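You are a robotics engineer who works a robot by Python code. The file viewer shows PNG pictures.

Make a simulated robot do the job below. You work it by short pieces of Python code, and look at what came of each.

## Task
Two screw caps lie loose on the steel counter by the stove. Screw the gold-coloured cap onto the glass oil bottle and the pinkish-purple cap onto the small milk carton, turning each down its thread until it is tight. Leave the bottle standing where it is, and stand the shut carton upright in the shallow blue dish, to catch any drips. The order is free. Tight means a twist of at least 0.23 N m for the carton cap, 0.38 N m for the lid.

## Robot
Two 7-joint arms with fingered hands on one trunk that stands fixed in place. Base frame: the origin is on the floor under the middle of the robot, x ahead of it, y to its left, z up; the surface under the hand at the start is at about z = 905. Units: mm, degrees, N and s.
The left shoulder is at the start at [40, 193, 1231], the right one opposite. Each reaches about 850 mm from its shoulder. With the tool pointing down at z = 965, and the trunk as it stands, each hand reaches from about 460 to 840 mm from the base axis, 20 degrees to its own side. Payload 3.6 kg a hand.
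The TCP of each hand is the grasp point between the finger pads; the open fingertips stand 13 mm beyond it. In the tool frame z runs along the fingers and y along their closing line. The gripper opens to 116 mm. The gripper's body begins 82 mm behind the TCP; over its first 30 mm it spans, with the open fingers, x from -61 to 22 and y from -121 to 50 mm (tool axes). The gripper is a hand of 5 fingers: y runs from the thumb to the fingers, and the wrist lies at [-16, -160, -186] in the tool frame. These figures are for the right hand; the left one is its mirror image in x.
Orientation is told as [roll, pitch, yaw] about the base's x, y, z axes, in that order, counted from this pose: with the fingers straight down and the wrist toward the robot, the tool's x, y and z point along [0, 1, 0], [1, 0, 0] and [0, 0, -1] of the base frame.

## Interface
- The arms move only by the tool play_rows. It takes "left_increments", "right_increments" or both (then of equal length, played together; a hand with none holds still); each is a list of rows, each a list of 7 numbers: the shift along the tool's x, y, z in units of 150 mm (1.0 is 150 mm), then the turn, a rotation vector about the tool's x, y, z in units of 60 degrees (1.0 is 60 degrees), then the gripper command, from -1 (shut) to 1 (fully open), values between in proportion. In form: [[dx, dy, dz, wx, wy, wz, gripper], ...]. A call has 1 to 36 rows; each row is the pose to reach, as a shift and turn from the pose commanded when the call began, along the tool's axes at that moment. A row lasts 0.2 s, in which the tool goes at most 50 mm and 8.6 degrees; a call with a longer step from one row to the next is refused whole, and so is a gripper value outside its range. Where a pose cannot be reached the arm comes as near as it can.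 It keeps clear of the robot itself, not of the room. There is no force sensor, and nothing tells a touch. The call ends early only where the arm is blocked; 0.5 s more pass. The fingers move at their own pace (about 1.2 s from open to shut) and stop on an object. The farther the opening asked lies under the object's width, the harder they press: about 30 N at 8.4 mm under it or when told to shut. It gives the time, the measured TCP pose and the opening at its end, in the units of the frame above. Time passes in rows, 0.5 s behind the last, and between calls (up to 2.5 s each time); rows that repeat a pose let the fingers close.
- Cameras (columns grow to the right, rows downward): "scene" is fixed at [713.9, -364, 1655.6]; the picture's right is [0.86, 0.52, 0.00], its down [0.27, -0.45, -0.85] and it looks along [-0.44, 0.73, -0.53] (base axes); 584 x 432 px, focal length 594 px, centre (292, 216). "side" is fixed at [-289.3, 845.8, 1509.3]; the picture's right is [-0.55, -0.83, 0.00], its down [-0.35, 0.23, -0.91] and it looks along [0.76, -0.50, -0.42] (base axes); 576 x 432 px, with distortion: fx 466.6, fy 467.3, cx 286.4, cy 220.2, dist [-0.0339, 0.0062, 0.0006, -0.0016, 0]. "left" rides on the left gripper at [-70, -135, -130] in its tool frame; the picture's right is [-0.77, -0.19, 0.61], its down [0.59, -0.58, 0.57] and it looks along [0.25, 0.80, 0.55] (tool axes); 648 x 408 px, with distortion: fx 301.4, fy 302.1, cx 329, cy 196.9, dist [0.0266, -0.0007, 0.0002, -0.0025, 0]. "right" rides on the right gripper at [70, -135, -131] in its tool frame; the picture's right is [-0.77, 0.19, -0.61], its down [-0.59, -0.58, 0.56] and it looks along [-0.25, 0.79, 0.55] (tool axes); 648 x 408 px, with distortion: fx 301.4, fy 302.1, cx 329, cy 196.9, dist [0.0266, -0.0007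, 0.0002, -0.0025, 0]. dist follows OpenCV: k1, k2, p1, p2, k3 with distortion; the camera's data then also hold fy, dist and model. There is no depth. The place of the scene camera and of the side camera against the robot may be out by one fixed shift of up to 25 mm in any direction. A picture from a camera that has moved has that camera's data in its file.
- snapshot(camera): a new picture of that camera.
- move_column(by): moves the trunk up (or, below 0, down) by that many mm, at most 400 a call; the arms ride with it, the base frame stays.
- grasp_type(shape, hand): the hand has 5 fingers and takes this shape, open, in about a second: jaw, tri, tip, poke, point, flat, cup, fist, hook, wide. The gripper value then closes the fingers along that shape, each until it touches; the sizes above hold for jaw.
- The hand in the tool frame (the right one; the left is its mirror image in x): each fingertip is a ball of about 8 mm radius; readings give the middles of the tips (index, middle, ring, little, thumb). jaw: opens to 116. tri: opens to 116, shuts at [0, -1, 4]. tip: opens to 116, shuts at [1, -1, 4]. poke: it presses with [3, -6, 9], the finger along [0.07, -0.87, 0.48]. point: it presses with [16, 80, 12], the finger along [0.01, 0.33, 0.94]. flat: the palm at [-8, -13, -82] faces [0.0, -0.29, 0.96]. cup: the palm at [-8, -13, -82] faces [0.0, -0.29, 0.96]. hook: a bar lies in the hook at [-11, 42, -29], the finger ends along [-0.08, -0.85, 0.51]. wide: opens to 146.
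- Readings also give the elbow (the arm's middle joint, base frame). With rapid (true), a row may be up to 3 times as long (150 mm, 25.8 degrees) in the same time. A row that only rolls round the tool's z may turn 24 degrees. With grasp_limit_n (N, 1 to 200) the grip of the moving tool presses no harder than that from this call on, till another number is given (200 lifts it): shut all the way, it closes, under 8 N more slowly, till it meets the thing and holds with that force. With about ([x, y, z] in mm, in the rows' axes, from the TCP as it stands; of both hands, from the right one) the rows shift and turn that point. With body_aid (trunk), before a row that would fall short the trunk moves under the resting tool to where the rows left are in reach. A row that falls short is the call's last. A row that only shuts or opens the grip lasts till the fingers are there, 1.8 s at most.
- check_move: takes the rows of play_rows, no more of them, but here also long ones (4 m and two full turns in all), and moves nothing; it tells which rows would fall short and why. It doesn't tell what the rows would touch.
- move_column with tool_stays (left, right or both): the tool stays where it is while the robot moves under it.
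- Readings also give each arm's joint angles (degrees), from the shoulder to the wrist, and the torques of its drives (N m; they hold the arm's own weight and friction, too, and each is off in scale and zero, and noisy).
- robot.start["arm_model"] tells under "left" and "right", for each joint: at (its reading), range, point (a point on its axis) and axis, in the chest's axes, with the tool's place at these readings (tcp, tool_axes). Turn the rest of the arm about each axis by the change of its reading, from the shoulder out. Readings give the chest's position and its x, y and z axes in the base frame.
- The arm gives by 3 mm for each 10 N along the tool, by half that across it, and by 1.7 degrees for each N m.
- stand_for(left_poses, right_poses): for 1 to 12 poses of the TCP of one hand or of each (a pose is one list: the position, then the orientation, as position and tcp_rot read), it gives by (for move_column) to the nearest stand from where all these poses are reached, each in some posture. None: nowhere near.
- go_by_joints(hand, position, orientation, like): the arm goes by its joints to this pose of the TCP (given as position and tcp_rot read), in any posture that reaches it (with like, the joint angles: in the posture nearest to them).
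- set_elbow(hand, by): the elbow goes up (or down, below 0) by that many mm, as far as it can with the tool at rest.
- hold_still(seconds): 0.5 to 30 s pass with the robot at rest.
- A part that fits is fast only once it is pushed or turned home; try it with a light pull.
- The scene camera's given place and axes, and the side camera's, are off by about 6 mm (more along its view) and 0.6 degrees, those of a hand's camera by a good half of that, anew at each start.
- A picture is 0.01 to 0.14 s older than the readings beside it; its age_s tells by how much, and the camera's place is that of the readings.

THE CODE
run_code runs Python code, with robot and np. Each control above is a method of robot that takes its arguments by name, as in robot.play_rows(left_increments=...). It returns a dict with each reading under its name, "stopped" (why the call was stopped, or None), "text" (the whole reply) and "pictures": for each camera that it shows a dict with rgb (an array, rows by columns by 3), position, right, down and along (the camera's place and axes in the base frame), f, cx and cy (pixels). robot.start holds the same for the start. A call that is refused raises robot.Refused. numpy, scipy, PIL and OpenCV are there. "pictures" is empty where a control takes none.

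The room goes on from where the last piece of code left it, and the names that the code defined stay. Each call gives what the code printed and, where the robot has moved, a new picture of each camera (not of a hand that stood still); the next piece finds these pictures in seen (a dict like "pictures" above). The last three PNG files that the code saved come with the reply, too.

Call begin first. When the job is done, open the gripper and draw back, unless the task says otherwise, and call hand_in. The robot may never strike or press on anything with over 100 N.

Request:
begin()

```text
The code runs in /workdir/runs/start0.
clock: 0.0
left_position: [327.4, 403.8, 1380.5]
left_tcp_rot: [0.0, 0.1, 0.0]
left_width: 116.0
left_shape: jaw
left_fingertips: [[-8.9, 65.5, 4.6], [9.6, 66.6, 5.2], [26.6, 65.6, 0.2], [43.8, 66.0, -20.0], [-0.5, -66.6, 3.8]]
left_joint angles: [2.4, 99.8, 68.5, 101.6, 99.9, -107.1, 22.0]
left_joint torques: [3.66, 12.21, 4.07, -1.79, -0.55, 1.25, 0.04]
left_elbow: [54.7, 494.2, 1312.3]
right_position: [586.3, 61.9, 1379.3]
right_tcp_rot: [0.0, 0.0, 0.0]
right_width: 116.0
right_shape: jaw
right_fingertips: [[9.8, 66.2, 5.4], [-9.6, 65.9, 5.2], [-27.6, 65.5, 0.1], [-43.4, 66.5, -20.1], [0.1, -66.2, 3.5]]
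right_joint angles: [124.7, 33.8, -66.0, 67.9, -106.0, 92.1, -120.1]
right_joint torques: [15.85, 8.05, 4.92, -1.39, -1.1, -0.77, -0.08]
right_elbow: [318.4, -189.4, 1437.1]
trunk travel left (down, up): [-425.0, 337.0]
chest position: [19.3, 0.7, 1231.9]
chest axes: [[0.9979, -0.0002, -0.0642], [0.0002, 1.0, -0.0004], [0.0642, 0.0004, 0.9979]]
at 0 s; pictures: scene, right, left, side
```

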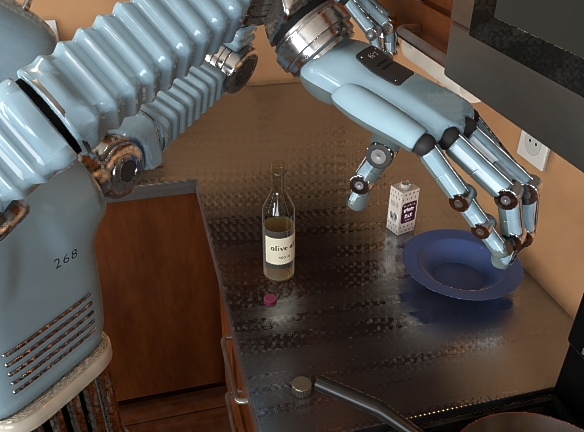

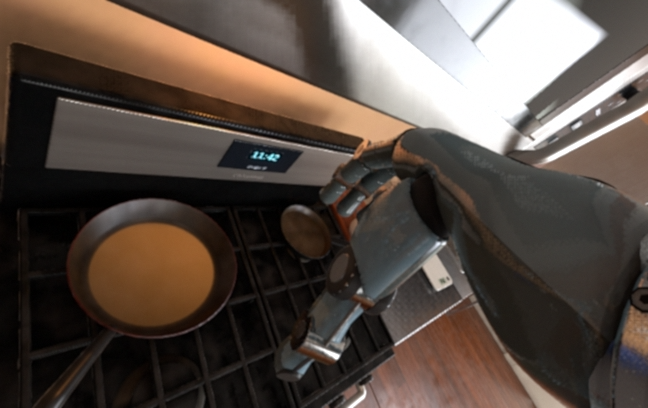

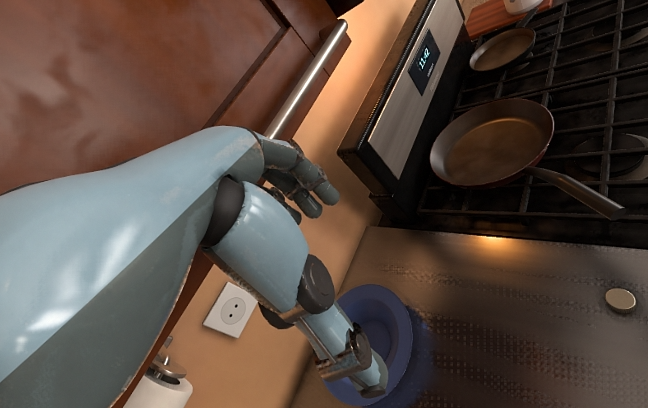

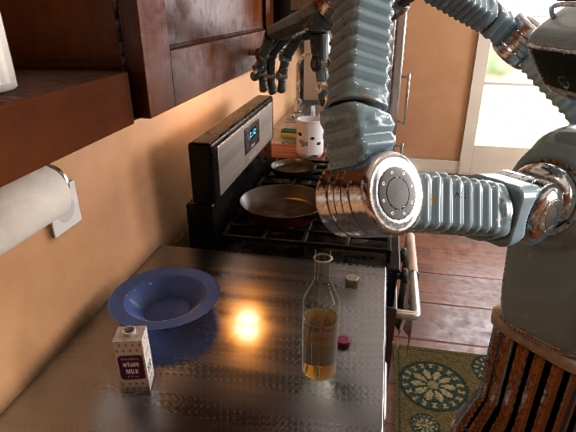

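```python
import numpy as np, cv2, json
from PIL import Image
st=robot.start
print(st.keys())
for k,v in st['pictures'].items():
    print(k,{a:(b if a!='rgb' else b.shape) for a,b in v.items()})
print(json.dumps(st['arm_model'],default=str))
def crop(p,x0,y0,x1,y1,s,name):
    im=Image.fromarray(np.asarray(p['rgb']).astype(np.uint8)).crop((x0,y0,x1,y1)).resize(((x1-x0)*s,(y1-y0)*s),Image.BICUBIC); im.save(name)
P0=st['pictures']
crop(P0['scene'],220,140,540,420,4,'a.png')
crop(P0['side'],90,230,410,420,4,'b.png')
```

```text
dict_keys(['stopped', 'text', 'clock', 'left_position', 'left_tcp_rot', 'left_width', 'left_shape', 'left_fingertips', 'left_joint angles', 'left_joint torques', 'left_elbow', 'right_position', 'right_tcp_rot', 'right_width', 'right_shape', 'right_fingertips', 'right_joint angles', 'right_joint torques', 'right_elbow', 'trunk travel left (down, up)', 'chest position', 'chest axes', 'pictures', 'arm_model'])
scene {'position': array([ 713.9, -364. , 1655.6]), 'right': array([0.8568, 0.5157, 0.    ]), 'down': array([ 0.2734, -0.4542, -0.8479]), 'along': array([-0.4373,  0.7265, -0.5301]), 'f': 593.5, 'cx': 292.0, 'cy': 216.0, 'age_s': 0.048, 'rgb': (432, 584, 3)}
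right {'position': array([ 452.3,  132.4, 1509.7]), 'right': array([ 0.187 , -0.7697,  0.6104]), 'down': array([-0.578 , -0.5886, -0.5651]), 'along': array([ 0.7943, -0.2471, -0.555 ]), 'f': 301.4, 'cx': 329.0, 'cy': 196.9, 'fy': 302.1, 'dist': array([ 0.0266, -0.0007,  0.0002, -0.0025,  0.    ]), 'model': 'radial', 'age_s': 0.03, 'rgb': (408, 648, 3)}
left {'position': array([ 191.7,  333.5, 1511.2]), 'right': array([-0.1887, -0.7687, -0.6111]), 'down': array([-0.5761,  0.5906, -0.565 ]), 'along': array([ 0.7953,  0.2454, -0.5544]), 'f': 301.4, 'cx': 329.0, 'cy': 196.9, 'fy': 302.1, 'dist': array([ 0.0266, -0.0007,  0.0002, -0.0025,  0.    ]), 'model': 'radial', 'age_s': 0.056, 'rgb': (408, 648, 3)}
side {'position': array([-289.3,  845.8, 1509.3]), 'right': array([-0.5518, -0.834 ,  0.    ]), 'down': array([-0.353 ,  0.2335, -0.906 ]), 'along': array([ 0.7556, -0.4999, -0.4232]), 'f': 466.6, 'cx': 286.4, 'cy': 220.2, 'fy': 467.3, 'dist': array([-0.0339,  0.0062,  0.0006, -0.0016,  0.    ]), 'model': 'radial', 'age_s': 0.047, 'rgb': (432, 576, 3)}
{"left": {"at": [2.45, 99.81, 68.5, 101.59, 99.89, -107.1, 21.97], "range": [[-66.0, 170.0], [-23.0, 147.0], [-147.0, 147.0], [2.0, 144.0], [-164.0, 164.0], [-115.0, 115.0], [-172.0, 172.0]], "point": [[19.6, 124.0, 0.1], [20.5, 192.1, 0.2], [21.0, 284.3, 16.1], [31.7, 494.7, 80.6], [63.1, 488.9, 171.8], [125.5, 418.8, 343.7], [168.7, 418.8, 309.6]], "axis": [[0.0001, -0.9552, -0.2959], [0.9991, -0.0126, 0.0411], [-0.0054, -0.9853, -0.1709], [0.9452, 0.0507, -0.3225], [-0.3187, 0.3579, -0.8777], [-0.2321, -0.9272, -0.2939], [-0.7846, 0.0, 0.6199]], "slides": [false, false, false, false, false, false, false], "tcp": [297.3, 402.6, 168.1], "tool_axes": [[0.0002, 1.0, 0.0003], [0.9979, -0.0002, 0.0643], [0.0643, 0.0003, -0.9979]]},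 "right": {"at": [124.68, 33.83, -66.02, 67.89, -106.03, 92.11, -120.09], "range": [[-66.0, 170.0], [-23.0, 147.0], [-147.0, 147.0], [2.0, 144.0], [-164.0, 164.0], [-115.0, 115.0], [-172.0, 172.0]], "point": [[19.6, -125.1, 0.0], [36.2, -183.9, 30.1], [109.9, -194.4, 86.8], [281.4, -190.5, 225.0], [328.8, -124.6, 277.5], [384.0, 44.7, 359.0], [427.1, 44.8, 324.9]], "axis": [[-0.0001, -0.9555, 0.2951], [0.5693, -0.2426, -0.7855], [0.7877, -0.1128, 0.6057], [-0.6159, -0.1698, 0.7693], [0.2815, 0.8646, 0.4163], [-0.5372, 0.5015, -0.6782], [0.7842, 0.0008, -0.6205]], "slides": [false, false, false, false, false, false, false], "tcp": [555.6, 61.1, 183.3], "tool_axes": [[-0.0005, 1.0, 0.0007], [0.998, 0.0005, 0.0636], [0.0636, 0.0007, -0.998]]}}
at 0 s; pictures: a.png, b.png
```

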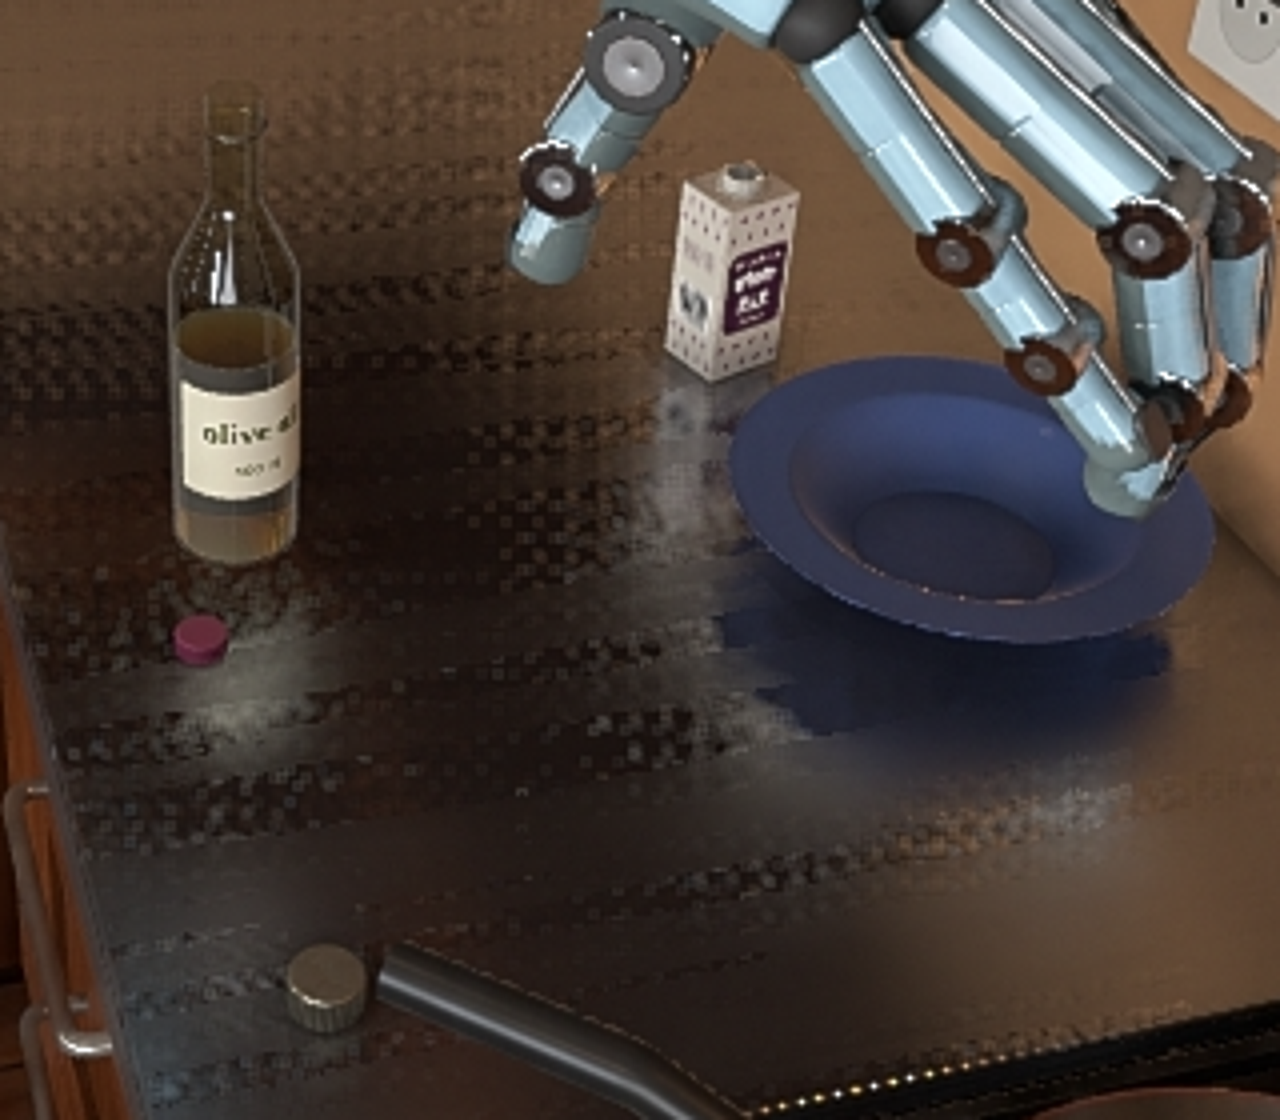

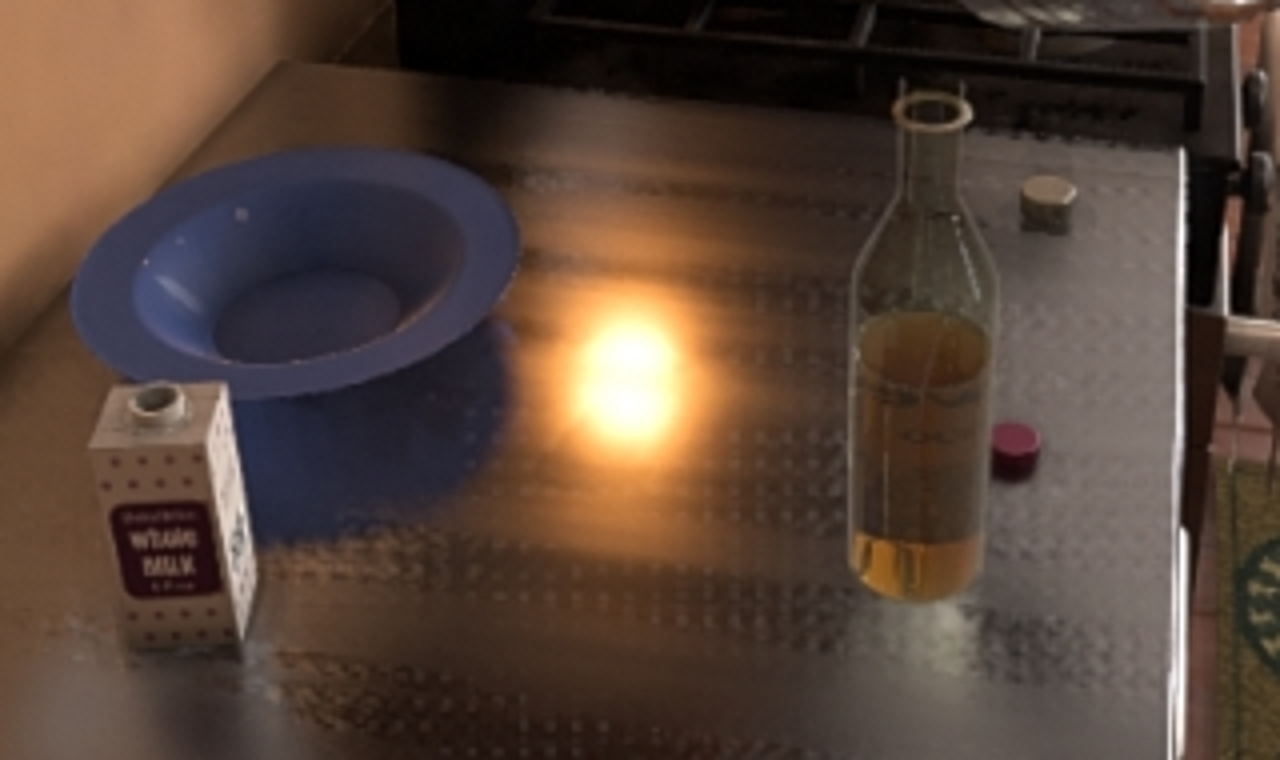

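```python
from scipy.spatial.transform import Rotation as Rot
np.set_printoptions(precision=1,suppress=True,linewidth=150)
def Kd(p):
    K=np.array([[p['f'],0,p['cx']],[0,p.get('fy',p['f']),p['cy']],[0,0,1.]])
    return K,np.array(p.get('dist',np.zeros(5)),float)
def Rc(p):
    M=np.array([p['right'],p['down'],p['along']],float).T
    u,s,vt=np.linalg.svd(M); return u@vt
def ray(p,u,v):
    K,d=Kd(p)
    x=cv2.undistortPoints(np.array([[[u,v]]],float),K,d)[0,0]
    r=Rc(p)@np.array([x[0],x[1],1]); return np.array(p['position'],float),r/np.linalg.norm(r)
def proj(p,X):
    K,d=Kd(p); X=np.atleast_2d(np.array(X,float))
    Xc=(X-np.array(p['position']))@Rc(p)
    return cv2.projectPoints(Xc.reshape(-1,1,3),np.zeros(3),np.zeros(3),K,d)[0].reshape(-1,2)
def onz(p,u,v,z):
    o,r=ray(p,u,v); return o+r*(z-o[2])/r[2]
def tri(*obs):
    A=np.zeros((3,3));b=np.zeros(3);rs=[]
    for p,u,v in obs:
        o,r=ray(p,u,v);M=np.eye(3)-np.outer(r,r);A+=M;b+=M@o;rs.append((o,M))
    X=np.linalg.solve(A,b); return X,[round(float(np.linalg.norm(M@(X-o))),1) for o,M in rs]
S=lambda x,y:(P0['scene'],220+x/4,140+y/4)
D=lambda x,y:(P0['side'],90+x/4,230+y/4)
print('gold top',tri(S(327,975),D(1048,190)))
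print('gold top 3',tri(S(327,975),D(1048,190),(P0['left'],620.5,298.5)))
print('pink top',tri(S(201,631),D(1015,437)))
print('bottle ring',tri(S(236,120),D(932,112)))
print('bottle top',tri(S(236,92),D(932,82)))
print('bottle base',tri(S(236,535),D(917,570)))
print('spout',tri(S(742,172),D(156,396)))
print('dish bottom',tri(S(955,545),D(308,320)))
print('dish rim',tri(S(972,497),D(297,270)))
for n,a in dict(c1=S(712,381),c2=S(668,347),c3=S(778,360),d1=D(243,645),d2=D(130,645),d3=D(257,575)).items(): print(n,onz(*a,905))
for n,a in dict(e1=D(1183,150),e2=D(1178,750),e3=D(283,62),e4=D(0,360),s1=S(0,520),s2=S(140,1110),s3=S(750,1110),s4=S(1280,1000)).items(): print(n,onz(*a,905))
```

```text
gold top (array([391.6, 208.8, 932.6]), [3.9, 3.9])
gold top 3 (array([386.8, 208.7, 931.5]), [2.0, 8.0, 8.0])
pink top (array([234.2, 362.9, 930.6]), [5.1, 5.1])
bottle ring (array([ 198.3,  452.2, 1152.6]), [3.2, 3.2])
bottle top (array([ 197.8,  453.3, 1166.3]), [3.1, 3.1])
bottle base (array([200.1, 447.2, 918.6]), [4.6, 4.6])
spout (array([ 345.6,  724.4, 1038.9]), [1.5, 1.5])
dish bottom (array([515.1, 611.1, 928.4]), [0.9, 0.9])
dish rim (array([518.4, 612.5, 958.4]), [0.7, 0.7])
c1 [343.2 718.  905. ]
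c2 [307.7 737.9 905. ]
c3 [367.4 757.8 905. ]
d1 [339.1 709.7 905. ]
d2 [365.7 750.6 905. ]
d3 [376.6 690.4 905. ]
e1 [416.9  78.2 905. ]
e2 [ 75.7 414.1 905. ]
e3 [843.3 510.  905. ]
e4 [604.1 750.9 905. ]
s1 [ 75.7 405.5 905. ]
s2 [348.8 131.6 905. ]
s3 [550.8 253.2 905. ]
s4 [714.8 415.6 905. ]
at 0 s; pictures: none, as the robot has not moved
```

```python
AM=st['arm_model']
R0=np.array([[0,1,0],[1,0,0],[0,0,-1.]]).T
def rpy2R(rpy): return Rot.from_euler('xyz',rpy,degrees=True).as_matrix()@R0
def R2rpy(R): return Rot.from_matrix(R@R0.T).as_euler('xyz',degrees=True)
def rod(a,t):
    K=np.array([[0,-a[2],a[1]],[a[2],0,-a[0]],[-a[1],a[0],0]]);return np.eye(3)+np.sin(t)*K+(1-np.cos(t))*K@K
for h in AM:
    m=AM[h]; m['A']=np.array(m['axis'])/np.linalg.norm(m['axis'],axis=1)[:,None]; m['Pn']=np.array(m['point']); m['lim']=np.array(m['range']); m['q0']=np.array(m['at'])
    u,s,vt=np.linalg.svd(np.array(m['tool_axes']).T); m['Rt']=u@vt
chest=(np.array(st['chest position']),np.array(st['chest axes']).T)
def fk(h,q,ch=None):
    ch=ch or chest; m=AM[h]; R=ch[1].copy(); t=ch[0].copy(); pts=[];ax=[]
    for i in range(7):
        pts.append(R@m['Pn'][i]+t); ax.append(R@m['A'][i])
        Ri=rod(m['A'][i],np.radians(q[i]-m['q0'][i])); t=t+R@(m['Pn'][i]-Ri@m['Pn'][i]); R=R@Ri
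    return R@np.array(m['tcp'])+t,R@m['Rt'],np.array(pts),np.array(ax)
for h in AM:
    p,R,pts,ax=fk(h,AM[h]['q0']); print(h,p,R2rpy(R)); print(pts)
    p,R,pts,ax=fk(h,np.zeros(7)); print('zero',p,R2rpy(R)); print(pts); print(np.round(ax,2).tolist())
def uw(X): X=np.array(X); return np.array([(X[0]+X[1])/2**.5,(X[1]-X[0])/2**.5,X[2]])
X,e=tri((P0['scene'],317,383),(P0['left'],622,212)); print('pan handle',X,uw(X),e)
crop(P0['side'],0,0,400,250,3,'a.png')
crop(P0['left'],100,0,500,408,3,'b.png')
```

```text
left [ 326.8  403.3 1380.4] [-0. -0. -0.]
[[  38.9  124.7 1230.7]
 [  39.8  192.8 1230.7]
 [  41.3  285.  1246.5]
 [  56.2  495.4 1310.1]
 [  93.4  489.7 1399.1]
 [ 166.7  419.6 1566.7]
 [ 207.6  419.6 1529.9]]
zero [-46.1 176.5 390.9] [-0.  51.7 -0. ]
[[  38.9  124.7 1230.7]
 [  39.   192.8 1230.7]
 [  33.   192.7 1137.4]
 [  48.1  192.7  917.6]
 [  13.2  192.7  827.5]
 [   0.7  192.7  632.1]
 [  -2.8  192.7  577.1]]
[[-0.02, -0.96, -0.29], [1.0, -0.0, -0.06], [0.06, -0.0, 1.0], [-0.0, -1.0, 0.0], [0.06, 0.0, 1.0], [-0.0, -1.0, 0.0], [0.06, 0.0, 1.0]]
right [ 585.5   61.8 1379.1] [0. 0. 0.]
[[  38.8 -124.4 1230.7]
 [  57.3 -183.2 1259.7]
 [ 134.5 -193.7 1311.5]
 [ 314.5 -189.8 1438.4]
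 [ 365.2 -123.9 1487.8]
 [ 425.6   45.5 1565.5]
 [ 466.4   45.5 1528.7]]
zero [ -46.2 -176.4  390.9] [ 0.  51.7 -0. ]
[[  38.8 -124.4 1230.7]
 [  38.7 -192.5 1230.7]
 [  32.8 -192.5 1137.3]
 [  48.  -192.5  917.5]
 [  13.  -192.5  827.4]
 [   0.6 -192.5  632. ]
 [  -3.  -192.5  577.1]]
[[0.02, -0.96, 0.29], [-1.0, 0.0, 0.06], [-0.06, 0.0, -1.0], [-0.0, -1.0, 0.0], [-0.06, -0.0, -1.0], [-0.0, -1.0, 0.0], [-0.06, -0.0, -1.0]]
pan handle [ 442.6  143.3 1022. ] [ 414.3 -211.7 1022. ] [5.6, 5.6]
at 0 s; pictures: a.png, b.png
```

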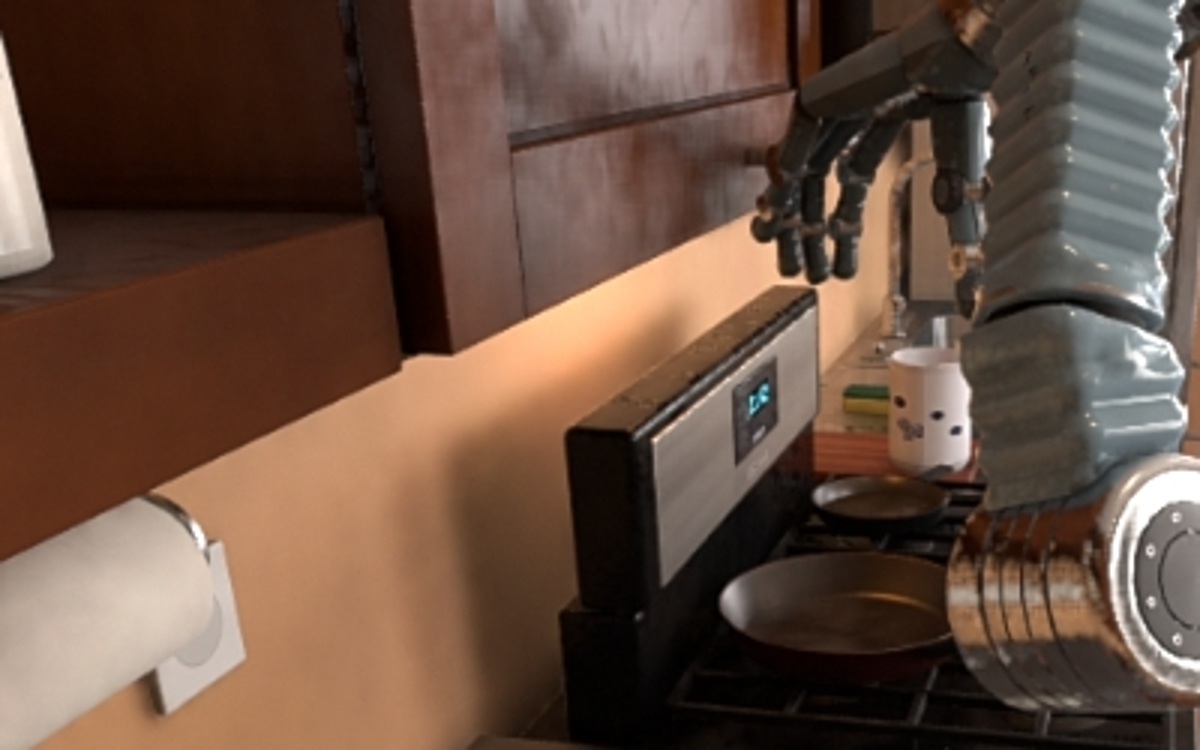

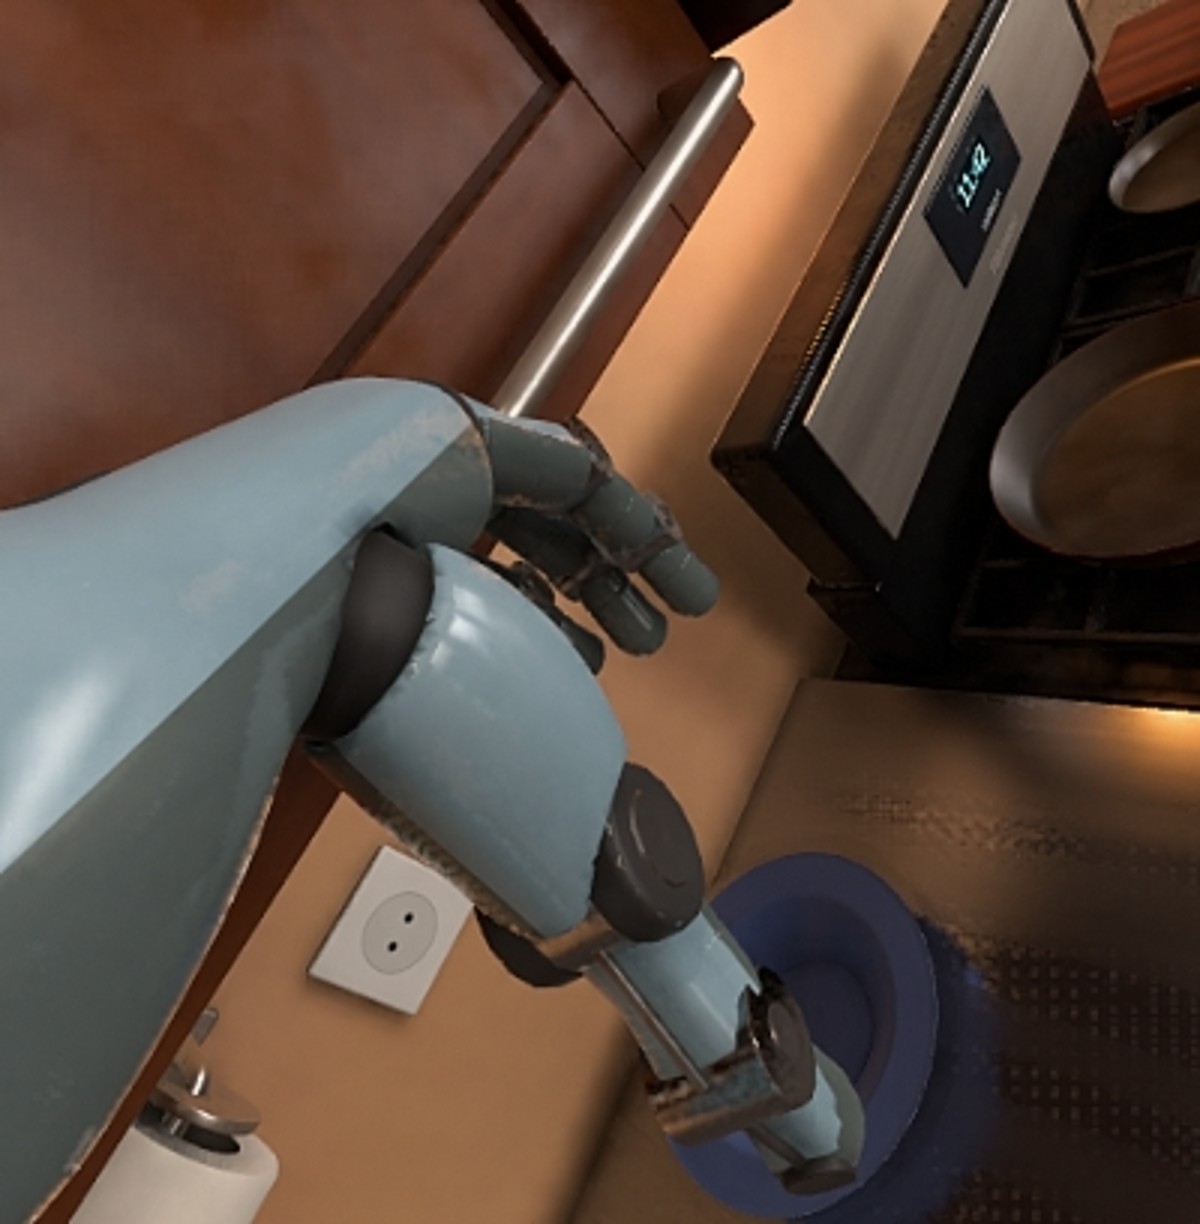

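```python
o,r1=ray(P0['side'],150,118);_,r2=ray(P0['side'],251,71); n=np.cross(r1,r2)
for px in [(350.7,41),(291,139)]:
    o2,r=ray(P0['left'],*px); X=o2+r*((o-o2)@n)/(r@n); print(X,uw(X))
z=X[2]
for px in [(150,118),(251,71),(134,123),(0,186)]: print(px,uw(onz(P0['side'],*px,z)))
X,e=tri((P0['left'],230,311),(P0['scene'],534,151)); print('socket',uw(X),e)
from scipy.optimize import least_squares
def ik(h,p,R,q,ch=None,it=60,marg=3,bias=None):
    m=AM[h]; q=np.array(q,float); lo=m['lim'][:,0]+marg; hi=m['lim'][:,1]-marg
    for k in range(it):
        pp,RR,pts,ax=fk(h,q,ch)
        e=np.r_[p-pp,200*Rot.from_matrix(R@RR.T).as_rotvec()]
        if np.linalg.norm(e)<0.3: break
        J=np.vstack([np.cross(ax,pp-pts).T,200*ax.T])
        free=np.ones(7,bool)
        for _ in range(3):
            Jf=J*free; dq=np.degrees(Jf.T@np.linalg.solve(Jf@Jf.T+100*np.eye(6),e))
            bad=((q<=lo+1e-6)&(dq<0))|((q>=hi-1e-6)&(dq>0))
            if not bad.any(): break
            free&=~bad
        dq*=min(1,20/np.abs(dq).max()); q=np.clip(q+dq,lo,hi)
    return q,np.linalg.norm(e),pts
rng=np.random.default_rng(0)
def iks(h,p,R,n=20,ch=None):
    m=AM[h]; out=[]
    for i in range(n):
        q,e,pts=ik(h,np.array(p,float),R,rng.uniform(m['lim'][:,0],m['lim'][:,1])*0.8,ch)
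        if e<1: out.append((q,pts))
    return out
import time;t=time.time()
for name,h,p in [('gold','right',[390,209,925]),('gold','left',[390,209,925]),('pink','right',[234,363,920]),('pink','left',[234,363,920]),('btop','right',[199,450,1160]),('btop','left',[199,450,1160])]:
    print(name,h,[(y,len(iks(h,p,rpy2R([0,0,y]),8))) for y in range(-60,181,20)])
print(time.time()-t)
```

```text
[1718.4  173.4 1073.6] [ 1337.7 -1092.5  1073.6]
[2141.5  814.2  736. ] [2090.  -938.6  736. ]
(150, 118) [ 2071.7 -2371.1   736. ]
(251, 71) [ 2037.5 -5052.8   736. ]
(134, 123) [ 2111.4 -2202.9   736. ]
(0, 186) [2118.6 -924.   736. ]
socket [ 953.7  132.4 1160.1] [6.0, 6.0]
gold right [(-60, 0), (-40, 1), (-20, 1), (0, 3), (20, 4), (40, 3), (60, 6), (80, 3), (100, 6), (120, 5), (140, 6), (160, 0), (180, 0)]
gold left [(-60, 6), (-40, 6), (-20, 2), (0, 0), (20, 0), (40, 2), (60, 4), (80, 3), (100, 0), (120, 3), (140, 1), (160, 4), (180, 5)]
pink right [(-60, 0), (-40, 0), (-20, 0), (0, 0), (20, 0), (40, 0), (60, 3), (80, 5), (100, 3), (120, 4), (140, 5), (160, 0), (180, 0)]
pink left [(-60, 7), (-40, 6), (-20, 5), (0, 1), (20, 0), (40, 0), (60, 0), (80, 0), (100, 0), (120, 4), (140, 3), (160, 5), (180, 6)]
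code4:22: RuntimeWarning: divide by zero encountered in scalar divide
  dq*=min(1,20/np.abs(dq).max()); q=np.clip(q+dq,lo,hi)
btop right [(-60, 0), (-40, 0), (-20, 0), (0, 0), (20, 0), (40, 4), (60, 3), (80, 6), (100, 0), (120, 3), (140, 0), (160, 0), (180, 0)]
btop left [(-60, 3), (-40, 2), (-20, 4), (0, 4), (20, 0), (40, 0), (60, 0), (80, 0), (100, 0), (120, 5), (140, 3), (160, 5), (180, 3)]
12.063339471817017
at 0 s; pictures: none, as the robot has not moved
```

```python
def xy(u,w,z): return np.array([(u-w)/2**.5,(u+w)/2**.5,z])
def onuw(p,px,i,val):
    o,r=ray(p,*px); o=uw(o); r=uw(r); return o+r*(val-o[i])/r[i]
print('cab corner',onuw(P0['left'],(350.7,41),1,-238))
for u in (580,610,640): print(u,onuw(P0['side'],(150,118),0,u),onuw(P0['side'],(251,71),0,u),onuw(P0['left'],(350.7,41),0,u))
print('microwave corner',onuw(P0['scene'],(445,70),1,-238))
print('L corner',uw(onz(P0['scene'],196,180,915)),uw(onz(P0['scene'],130,187,915)))
cur=st
def upd(r):
    global cur,chest
    cur=r; chest=(np.array(r['chest position']),np.array(r['chest axes']).T)
    if r.get('stopped'): print('STOPPED',r['stopped'])
    return r
def pose(h): return np.array(cur[h+'_position'],float),rpy2R(cur[h+'_tcp_rot'])
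G={'left':1.0,'right':1.0}
def w2g(w): return float(np.clip(w/58-1,-1,1))
def mkrows(h,wps,g=None,v=35,wv=7,hold=0,base=None):
    p0,Rb=base or pose(h); g=G[h] if g is None else g
    rows=[];pa,Ra=p0,Rb
    for p,R in wps:
        p=np.array(p,float); R=Ra if R is None else R
        rv=Rot.from_matrix(Ra.T@R).as_rotvec()
        n=max(1,int(np.ceil(max(np.linalg.norm(p-pa)/v,np.degrees(np.linalg.norm(rv))/wv))))
        for i in range(1,n+1):
            pi=pa+(p-pa)*i/n; Ri=Ra@Rot.from_rotvec(rv*i/n).as_matrix()
            rows.append([*map(float,Rb.T@(pi-p0)/150),*map(float,np.degrees(Rot.from_matrix(Rb.T@Ri).as_rotvec())/60),g])
        pa,Ra=p,R
    return rows+[rows[-1]]*hold
def show(h):
    print(h,np.array(cur[h+'_position']),np.array(cur[h+'_tcp_rot']),'w',cur[h+'_width'],'q',np.array(cur[h+'_joint angles']),'elb',np.array(cur[h+'_elbow']),'t',cur['clock'])
def mv(h,wps,g=None,v=35,wv=7,hold=1,quiet=False,**kw):
    rows=mkrows(h,wps,g,v,wv,hold)
    r=upd(robot.play_rows(**{h+'_increments':rows},**kw))
    if g is not None: G[h]=g
    if not quiet: show(h)
    return r
def chk(h,wps,**kw):
    r=robot.check_move(**{h+'_increments':mkrows(h,wps,**kw)}); print(r['text']); return r
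r=chk('right',[([430,100,1300],rpy2R([0,0,35])),([390,190,1150],None)]); print(r.keys())
r=chk('left',[([250,450,1380],rpy2R([0,0,0]))])
```

```text
cab corner [ 645.4 -238.  1387.1]
580 [ 580.   449.9 1423.4] [ 580.   138.4 1421.6] [ 580.  -157.2 1416.7]
610 [ 610.   393.2 1409.5] [ 610.    31.5 1407.5] [ 610.  -194.3 1403.1]
640 [ 640.   336.5 1395.7] [ 640.   -75.3 1393.3] [ 640.  -231.3 1389.5]
microwave corner [ 534.6 -238.  1465.6]
L corner [332.9 619.6 915. ] [165.3 622.8 915. ]
every row is in reach
right fingertips at the last pose, as now bent (base frame): [[438.0, 235.0, 1145.0], [449.0, 219.0, 1145.0], [459.0, 205.0, 1150.0], [469.0, 192.0, 1170.0], [334.0, 151.0, 1146.0]]
dict_keys(['stopped', 'text', 'every row is in reach', 'right fingertips at the last pose, as now bent (base frame)', 'pictures'])
every row is in reach
left fingertips at the last pose, as now bent (base frame): [[316.0, 440.0, 1375.0], [316.0, 459.0, 1375.0], [316.0, 477.0, 1380.0], [316.0, 493.0, 1400.0], [183.0, 449.0, 1376.0]]
at 0 s; pictures: scene, side
```

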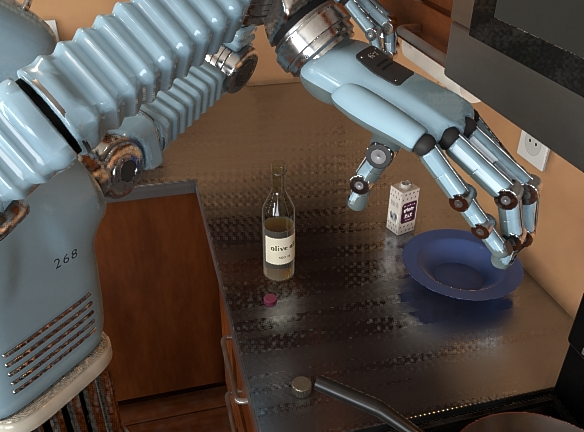

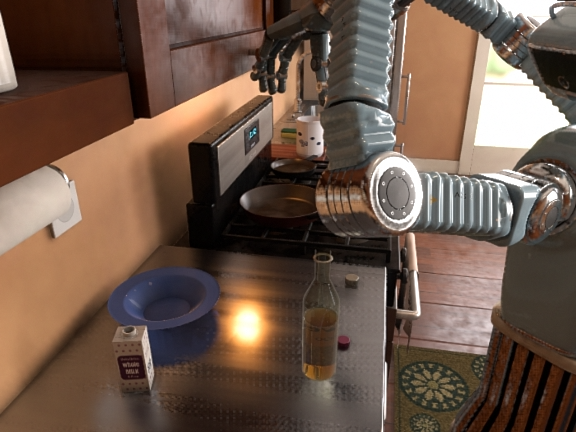

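```python
mv('right',[([460,110,1260],rpy2R([0,0,35]))],hold=2)
```

```text
right [ 457.9  111.1 1259.8] [-0.2  0.1 35.1] w 116.0 q [ 108.4   45.9  -58.7  111.7 -103.4   76.8 -119.5] elb [ 334.8 -274.9 1375.1] t 1.9
at 2 s; pictures: scene, right, side
```

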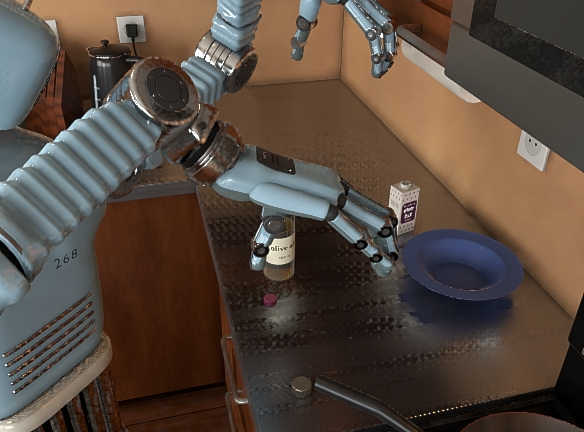

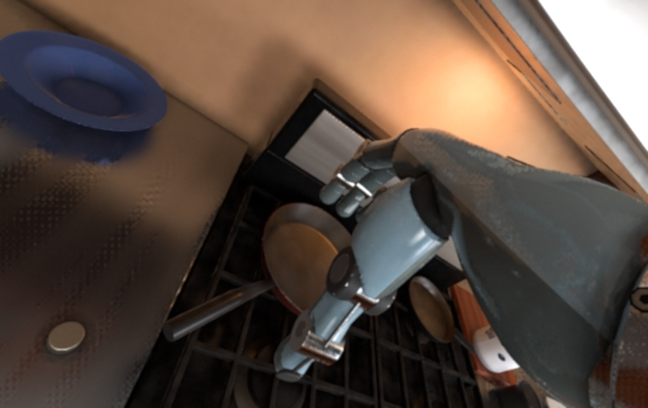

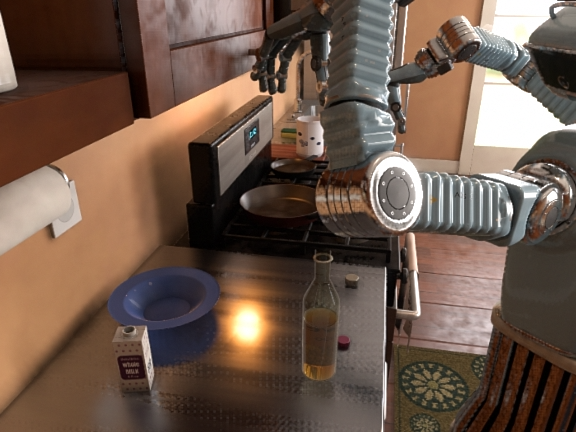

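```python
V={}
def rec(name,cams=None):
    for c in cams or []:
        r=upd(robot.snapshot(camera=c)); p=dict(r['pictures'][c]); p['cam']=c
        if c in('left','right'): p['tool']=pose(c)
        V[name+'_'+c]=p
def keep(name,pics):
    for c,p in pics.items():
        p=dict(p);p['cam']=c
        if c in('left','right'): p['tool']=pose(c)
        V[name+'_'+c]=p
keep('v1',seen)
_c=cur;cur=st;keep('v0',P0);cur=_c
def sv(k,name): Image.fromarray(np.asarray(V[k]['rgb']).astype(np.uint8)).save(name)
mv('right',[([430,190,1200],rpy2R([0,0,65]))],hold=3); rec('v2',['right']); sv('v2_right','a.png')
mv('right',[([400,200,1130],rpy2R([0,0,80]))],hold=3); rec('v3',['right'])
for k in ['v1_right','v2_right','v3_right']:
    p=V[k];t,R=p['tool']; print(R.T@(p['position']-t),np.round((R.T@Rc(p)).T,4).tolist())
```

```text
right [ 431.2  189.2 1200.6] [ 0.1 -0.3 64.9] w 116.0 q [  98.9   36.6  -58.8  105.4  -98.8   60.  -148.7] elb [ 360.8 -245.3 1315.8] t 3.9
Traceback (most recent call last):
  File "code7", line 16, in <module>
    mv('right',[([430,190,1200],rpy2R([0,0,65]))],hold=3); rec('v2',['right']); sv('v2_right','a.png')
                                                           ~~~^^^^^^^^^^^^^^^^
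  File "code7", line 5, in rec
    r=upd(robot.snapshot(camera=c)); p=dict(r['pictures'][c]); p['cam']=c
  File "code5", line 12, in upd
    cur=r; chest=(np.array(r['chest position']),np.array(r['chest axes']).T)
                           ~^^^^^^^^^^^^^^^^^^
KeyError: 'chest position'
at 4 s; pictures: scene, right, side
```

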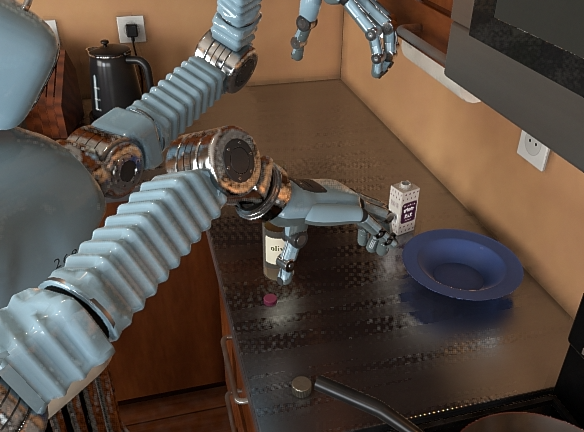

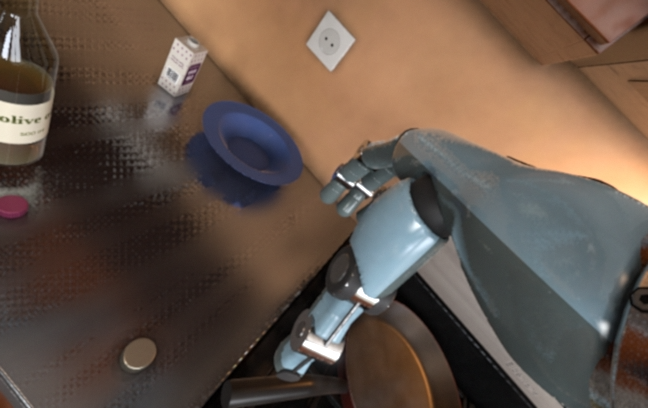

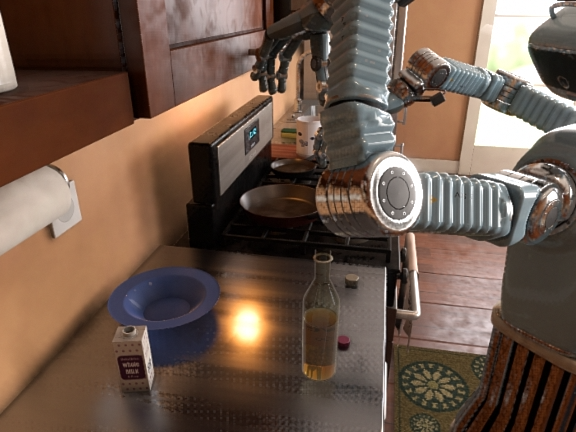

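```python
print(cur.keys(), cur['text'])
r=robot.hold_still(seconds=0.5); upd(r); show('right'); show('left')
def rec(name,cams):
    for c in cams:
        r=robot.snapshot(camera=c); p=dict(r['pictures'][c]); p['cam']=c
        if c in('left','right'): p['tool']=pose(c)
        V[name+'_'+c]=p
rec('v2',['right'])
for k in ['v0_right','v1_right','v2_right','v0_left']:
    p=V[k];t,R=p['tool']; print(R.T@(p['position']-t),np.round((R.T@Rc(p)).T,4).tolist())
p,R,pts,ax=fk('right',cur['right_joint angles']); print(p,R2rpy(R))
print(cur['text'])
```

```text
dict_keys(['stopped', 'text', 'taken', 'pictures']) taken
right [ 431.1  189.2 1200.5] [ 0.1 -0.3 64.9] w 116.0 q [  98.9   36.6  -58.8  105.5  -98.8   60.  -148.6] elb [ 360.8 -245.3 1315.8] t 4.4
left [ 327.3  403.8 1380.6] [-0.1  0.1  0. ] w 116.0 q [   2.5   99.8   68.5  101.5   99.9 -107.1   22. ] elb [  54.7  494.2 1312.3] t 4.4
[  70.5 -134.  -130.4] [[-0.7697, 0.187, -0.6104], [-0.5886, -0.578, 0.5652], [-0.2471, 0.7943, 0.555]]
[  68.3 -134.9 -129.9] [[-0.7694, 0.1866, -0.611], [-0.589, -0.5773, 0.5655], [-0.2472, 0.7949, 0.5541]]
[  69.1 -133.2 -130.9] [[-0.7701, 0.1869, -0.61], [-0.5885, -0.5773, 0.566], [-0.2464, 0.7948, 0.5546]]
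[ -70.3 -135.9 -130.5] [[-0.7687, -0.1877, 0.6114], [0.5906, -0.5751, 0.566], [0.2454, 0.7962, 0.553]]
[ 430.9  189.2 1200.8] [ 0.2 -0.4 64.9]
clock: 4.4
left_position: [327.3, 403.8, 1380.6]
left_tcp_rot: [-0.1, 0.1, 0.0]
left_width: 116.0
left_shape: jaw
left_fingertips: [[-8.9, 65.5, 4.6], [9.6, 66.6, 5.2], [26.6, 65.6, 0.2], [43.8, 66.0, -20.0], [-0.5, -66.6, 3.8]]
left_joint angles: [2.5, 99.8, 68.5, 101.5, 99.9, -107.1, 22.0]
left_joint torques: [3.72, 12.08, 3.91, -1.72, -0.53, 1.25, 0.02]
left_elbow: [54.7, 494.2, 1312.3]
right_position: [431.1, 189.2, 1200.5]
right_tcp_rot: [0.1, -0.3, 64.9]
right_width: 116.0
right_shape: jaw
right_fingertips: [[9.8, 66.2, 5.4], [-9.6, 65.9, 5.2], [-27.6, 65.5, 0.1], [-43.4, 66.5, -20.1], [0.1, -66.2, 3.5]]
right_joint angles: [98.9, 36.6, -58.8, 105.5, -98.8, 60.0, -148.6]
right_joint torques: [15.22, 6.5, 7.7, -0.46, -0.43, -1.24, -0.08]
right_elbow: [360.8, -245.3, 1315.8]
trunk travel left (down, up): [-425.0, 337.0]
chest position: [19.3, 0.6, 1231.9]
chest axes: [[0.9979, -0.0001, -0.0642], [0.0, 1.0, -0.0004], [0.0642, 0.0004, 0.9979]]
at 4 s; pictures: scene, side
```

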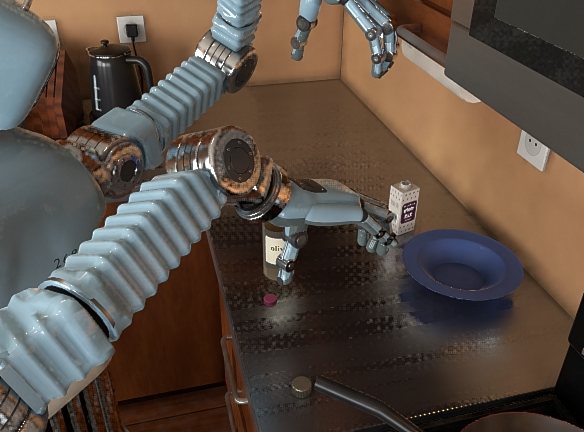

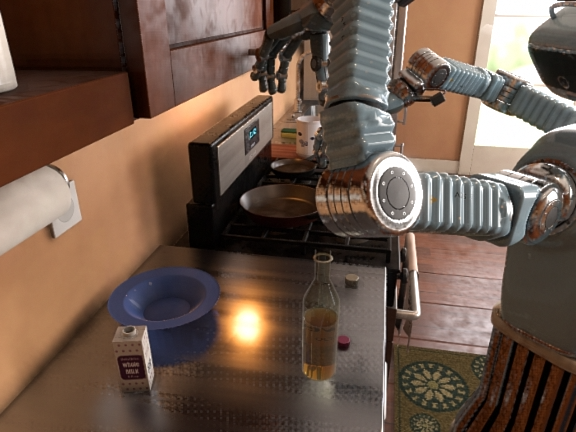

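```python
import warnings; warnings.filterwarnings('ignore')
def margin(h,q): m=AM[h]; return float(min((q-m['lim'][:,0]).min(),(m['lim'][:,1]-q).min()))
def best(h,p,R,n=25,k=2,ch=None):
    s=iks(h,p,R,n,ch); s.sort(key=lambda a:-margin(h,a[0])); return s[:k]
def side(h,az,tilt=0):
    a=np.array([np.cos(np.radians(az))*np.cos(np.radians(tilt)),np.sin(np.radians(az))*np.cos(np.radians(tilt)),-np.sin(np.radians(tilt))])
    y=np.array([-np.sin(np.radians(az)),np.cos(np.radians(az)),0])*(1 if h=='left' else -1)
    return np.array([np.cross(y,a),y,a]).T
def rep(name,h,p,R,**k):
    s=best(h,p,R,**k)
    if not s: print(name,'none')
    for q,pts in s: print(name,np.round(q),'m',round(margin(h,q)),'elb',np.round(pts[3]),'wr',np.round(pts[5]))
for y in (30,50,70,90,110,130): rep(f'R btop {y}','right',[199,450,1160],rpy2R([0,0,y]))
for y in (-110,-80,-50,-20,10): rep(f'L btop {y}','left',[199,450,1160],rpy2R([0,0,y]))
for az in (-90,-70,-50,-30): rep(f'L side {az}','left',[199,450,1000],side('left',az,10))
for az in (90,110,130,150): rep(f'R side {az}','right',[199,450,1000],side('right',az,10))
```

```text
R btop 30 [167. -18. -82.  63. 103. -61.  94.] m 3 elb [ 107.   81. 1429.] wr [  68.  356. 1346.]
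R btop 30 [155. -20. -72.  62.  86. -72.  95.] m 3 elb [ 147.   83. 1403.] wr [  68.  356. 1346.]
R btop 50 [138. -14. -67.  76.  70. -67.  83.] m 9 elb [ 223.   53. 1383.] wr [ 108.  317. 1346.]
R btop 50 [135. -16. -64.  76.  66. -71.  82.] m 7 elb [ 230.   55. 1369.] wr [ 108.  317. 1346.]
R btop 70 [132.  -8. -71.  81.  74. -51.  64.] m 15 elb [ 257.   24. 1383.] wr [ 159.  294. 1346.]
R btop 70 [ 131.   -9.  -69.   81. -107.   52. -116.] m 14 elb [ 260.   25. 1377.] wr [ 159.  294. 1346.]
R btop 90 [136.  -4. -81.  77. 106. -28.  27.] m 19 elb [ 255.   10. 1408.] wr [ 215.  290. 1346.]
R btop 90 [132.  -4. -78.  77. 100. -33.  29.] m 19 elb [ 267.    9. 1392.] wr [ 215.  290. 1346.]
R btop 110 [138.  -6. -90.  64. -15.  32. 140.] m 17 elb [ 246.   22. 1403.] wr [ 269.  305. 1346.]
R btop 110 [ 151.   -8. -105.   64.   24.   33.  116.] m 15 elb [ 201.   37. 1433.] wr [ 269.  305. 1346.]
R btop 130 [ 143.  -19. -109.   37. -155.  -61.  -76.] m 4 elb [ 208.   69. 1370.] wr [ 314.  338. 1346.]
R btop 130 [ 142.  -19. -105.   37. -160.  -60.  -75.] m 4 elb [ 213.   67. 1367.] wr [ 314.  338. 1346.]
L btop -110 [143.  58. 126.  88.  17. 105.  -9.] m 10 elb [ 213.  344. 1479.] wr [ 269.  595. 1346.]
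L btop -110 [134.  53. 122.  88.  23. 108. -18.] m 7 elb [ 250.  329. 1459.] wr [ 269.  595. 1346.]
L btop -80 [ 81. 136. -91.  94. -23. 100.  76.] m 11 elb [ -58.  456. 1356.] wr [ 187.  611. 1346.]
L btop -80 [100. 137. -99.  94. -30. 103.  83.] m 10 elb [ -62.  466. 1319.] wr [ 187.  611. 1346.]
L btop -50 [-46.  65.  79. 104. 131. -99. -54.] m 16 elb [-110.  470. 1194.] wr [ 108.  583. 1346.]
L btop -50 [ 157.   60.  102.  105. -134.  -95. -160.] m 12 elb [ 153.  349. 1510.] wr [ 109.  583. 1346.]
L btop -20 [-36.  54.  88. 121. 113. -97. -21.] m 18 elb [-117.  447. 1124.] wr [  54.  520. 1346.]
L btop -20 [-51.  54.  88. 121. -62.  85. 153.] m 15 elb [-160.  435. 1171.] wr [  54.  520. 1346.]
L btop 10 [ -24.   50.   93.  138.   93. -108.   11.] m 6 elb [ -79.  444. 1082.] wr [  38.  438. 1346.]
L btop 10 [ -25.   50.   93.  138.   94. -107.   11.] m 6 elb [ -86.  442. 1085.] wr [  38.  438. 1346.]
L side -90 [ -29.  102.  -54.   81. -134.  -95.  -79.] m 20 elb [  21.  503. 1273.] wr [  39.  636. 1016.]
L side -90 [-30.  37.  52.  81. 132. -96.  -8.] m 19 elb [-111.  389. 1035.] wr [  39.  636. 1016.]
L side -70 [  -9.  107.  -88.   98. -113.  -96.  -93.] m 19 elb [  36.  500. 1293.] wr [ -15.  570. 1016.]
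L side -70 [   8.  106. -106.   98.   67.   97.   86.] m 18 elb [  42.  500. 1291.] wr [ -15.  570. 1016.]
L side -50 [-28.   1.  73. 114. 110. -75.  11.] m 24 elb [-125.  217.  962.] wr [ -43.  490. 1016.]
L side -50 [-14.  -1.  89. 114. 101. -90.  15.] m 22 elb [-56. 213. 932.] wr [ -43.  490. 1016.]
L side -30 [130. 119. 128. 122.  95.  99.  63.] m 16 elb [   5.  491. 1289.] wr [ -42.  404. 1016.]
L side -30 [-52.  -2.  47. 128. 116. -32.   4.] m 14 elb [-214.  172. 1036.] wr [ -42.  404. 1016.]
R side 90 none
R side 110 [ 28. -17. -84.  89. 140.  43. -39.] m 6 elb [145. -63. 964.] wr [ 112.  220. 1017.]
R side 110 [ 21. -18. -82.  89. 140.  39. -47.] m 5 elb [117. -63. 955.] wr [ 112.  220. 1016.]
R side 130 [ 47. -10. -82.  88. -16. -24. 138.] m 13 elb [ 234.  -82. 1004.] wr [ 196.  204. 1016.]
R side 130 [ 45. -10. -81.  88. -14. -24. 135.] m 13 elb [ 229.  -83. 1000.] wr [ 196.  204. 1016.]
R side 150 [  70.   -9.  -89.   74. -133.   -6.  -81.] m 14 elb [ 302.  -60. 1092.] wr [ 280.  218. 1016.]
R side 150 [  78.   -9.  -97.   74. -100.  -14. -104.] m 14 elb [ 313.  -48. 1126.] wr [ 280.  218. 1017.]
at 4 s; pictures: none, as the robot has not moved
```

```python
BOT=np.array([199,450.])
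def segd(a,b,c,d):
    t=np.linspace(0,1,25)[:,None]; A=a+(b-a)*t; B=c+(d-c)*t
    return np.linalg.norm(A[:,None]-B[None],axis=2).min()
def handpts(h,p,R):
    s=1 if h=='right' else -1
    L=[[9,66,5],[-10,66,4],[-28,67,0],[-44,66,-20],[0,-67,4],[24,85,-10],[-61,85,-30],[22,50,-82],[-61,50,-82],[22,50,-112],[-61,50,-112],[22,-121,-82],[-61,-121,-82],[90,-135,-131],[70,-160,-150],[22,-40,-132],[-61,-40,-132],[24,-91,-40]]
    return p+(np.array(L,float)*[s,1,1])@R.T
def clear(h,q):
    p,R,pts,ax=fk(h,q); b0,b1=np.r_[BOT,905],np.r_[BOT,1165]
    db=min(segd(pts[1],pts[3],b0,b1),segd(pts[3],pts[5],b0,b1),segd(pts[5],p+R@[0,-40,-100],b0,b1))-55-31
    H=handpts(h,p,R); dh=np.linalg.norm(H[:,None]-np.linspace(b0,b1,25)[None],axis=2).min()-31
    U=np.array([uw(x) for x in H]); dc=np.maximum(600-U[:,0],1390-U[:,2]).min()
    return f'armbot {db:.0f} handbot {dh:.0f} cab {dc:.0f} lowhand {H[:,2].min():.0f} lowarm {min(pts[3][2],pts[5][2])-55:.0f}'
def sim(h,wps,q=None,n=6,every=2):
    q=np.array(cur[h+'_joint angles'] if q is None else q,float); pa,Ra=fk(h,q)[:2]
    for p,R in wps:
        p=np.array(p,float);R=Ra if R is None else R; rv=Rot.from_matrix(Ra.T@R).as_rotvec()
        for i in range(1,n+1):
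            q,e,pts=ik(h,pa+(p-pa)*i/n,Ra@Rot.from_rotvec(rv*i/n).as_matrix(),q)
            if i%every==0: print(np.round(q),'e',round(e),'elb',np.round(pts[3]),clear(h,q))
        pa,Ra=p,R; print('-')
    return q
W=[([200,560,1330],side('left',-80,70)),([130,620,1200],side('left',-60,35))]
sim('left',W); r=chk('left',W)
```

```text
[ -13.   92.   87.   98.  100. -111.   18.] e 0 elb [  27.  503. 1273.] armbot 112 handbot 164 cab -9 lowhand 1359 lowarm 1218
[ -27.   86.  100.   91.  101. -112.   12.] e 0 elb [ -13.  502. 1251.] armbot 133 handbot 155 cab -22 lowhand 1341 lowarm 1196
[ -37.   81.  107.   81.  103. -112.    5.] e 0 elb [ -46.  496. 1244.] armbot 154 handbot 168 cab -24 lowhand 1320 lowarm 1189
-
[ -34.   71.  104.   82.  104. -109.    9.] e 0 elb [ -71.  486. 1195.] armbot 162 handbot 150 cab 4 lowhand 1274 lowarm 1140
[ -31.   62.  102.   81.  104. -107.   11.] e 0 elb [ -87.  471. 1151.] armbot 171 handbot 146 cab 49 lowhand 1225 lowarm 1096
[ -29.   54.  101.   77.  104. -106.   13.] e 0 elb [ -97.  453. 1115.] armbot 179 handbot 155 cab 96 lowhand 1167 lowarm 1060
-
every row is in reach
left fingertips at the last pose, as now bent (base frame): [[192.0, 645.0, 1205.0], [186.0, 654.0, 1189.0], [179.0, 667.0, 1177.0], [166.0, 689.0, 1176.0], [74.0, 583.0, 1198.0]]
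at 4 s; pictures: scene, side
```

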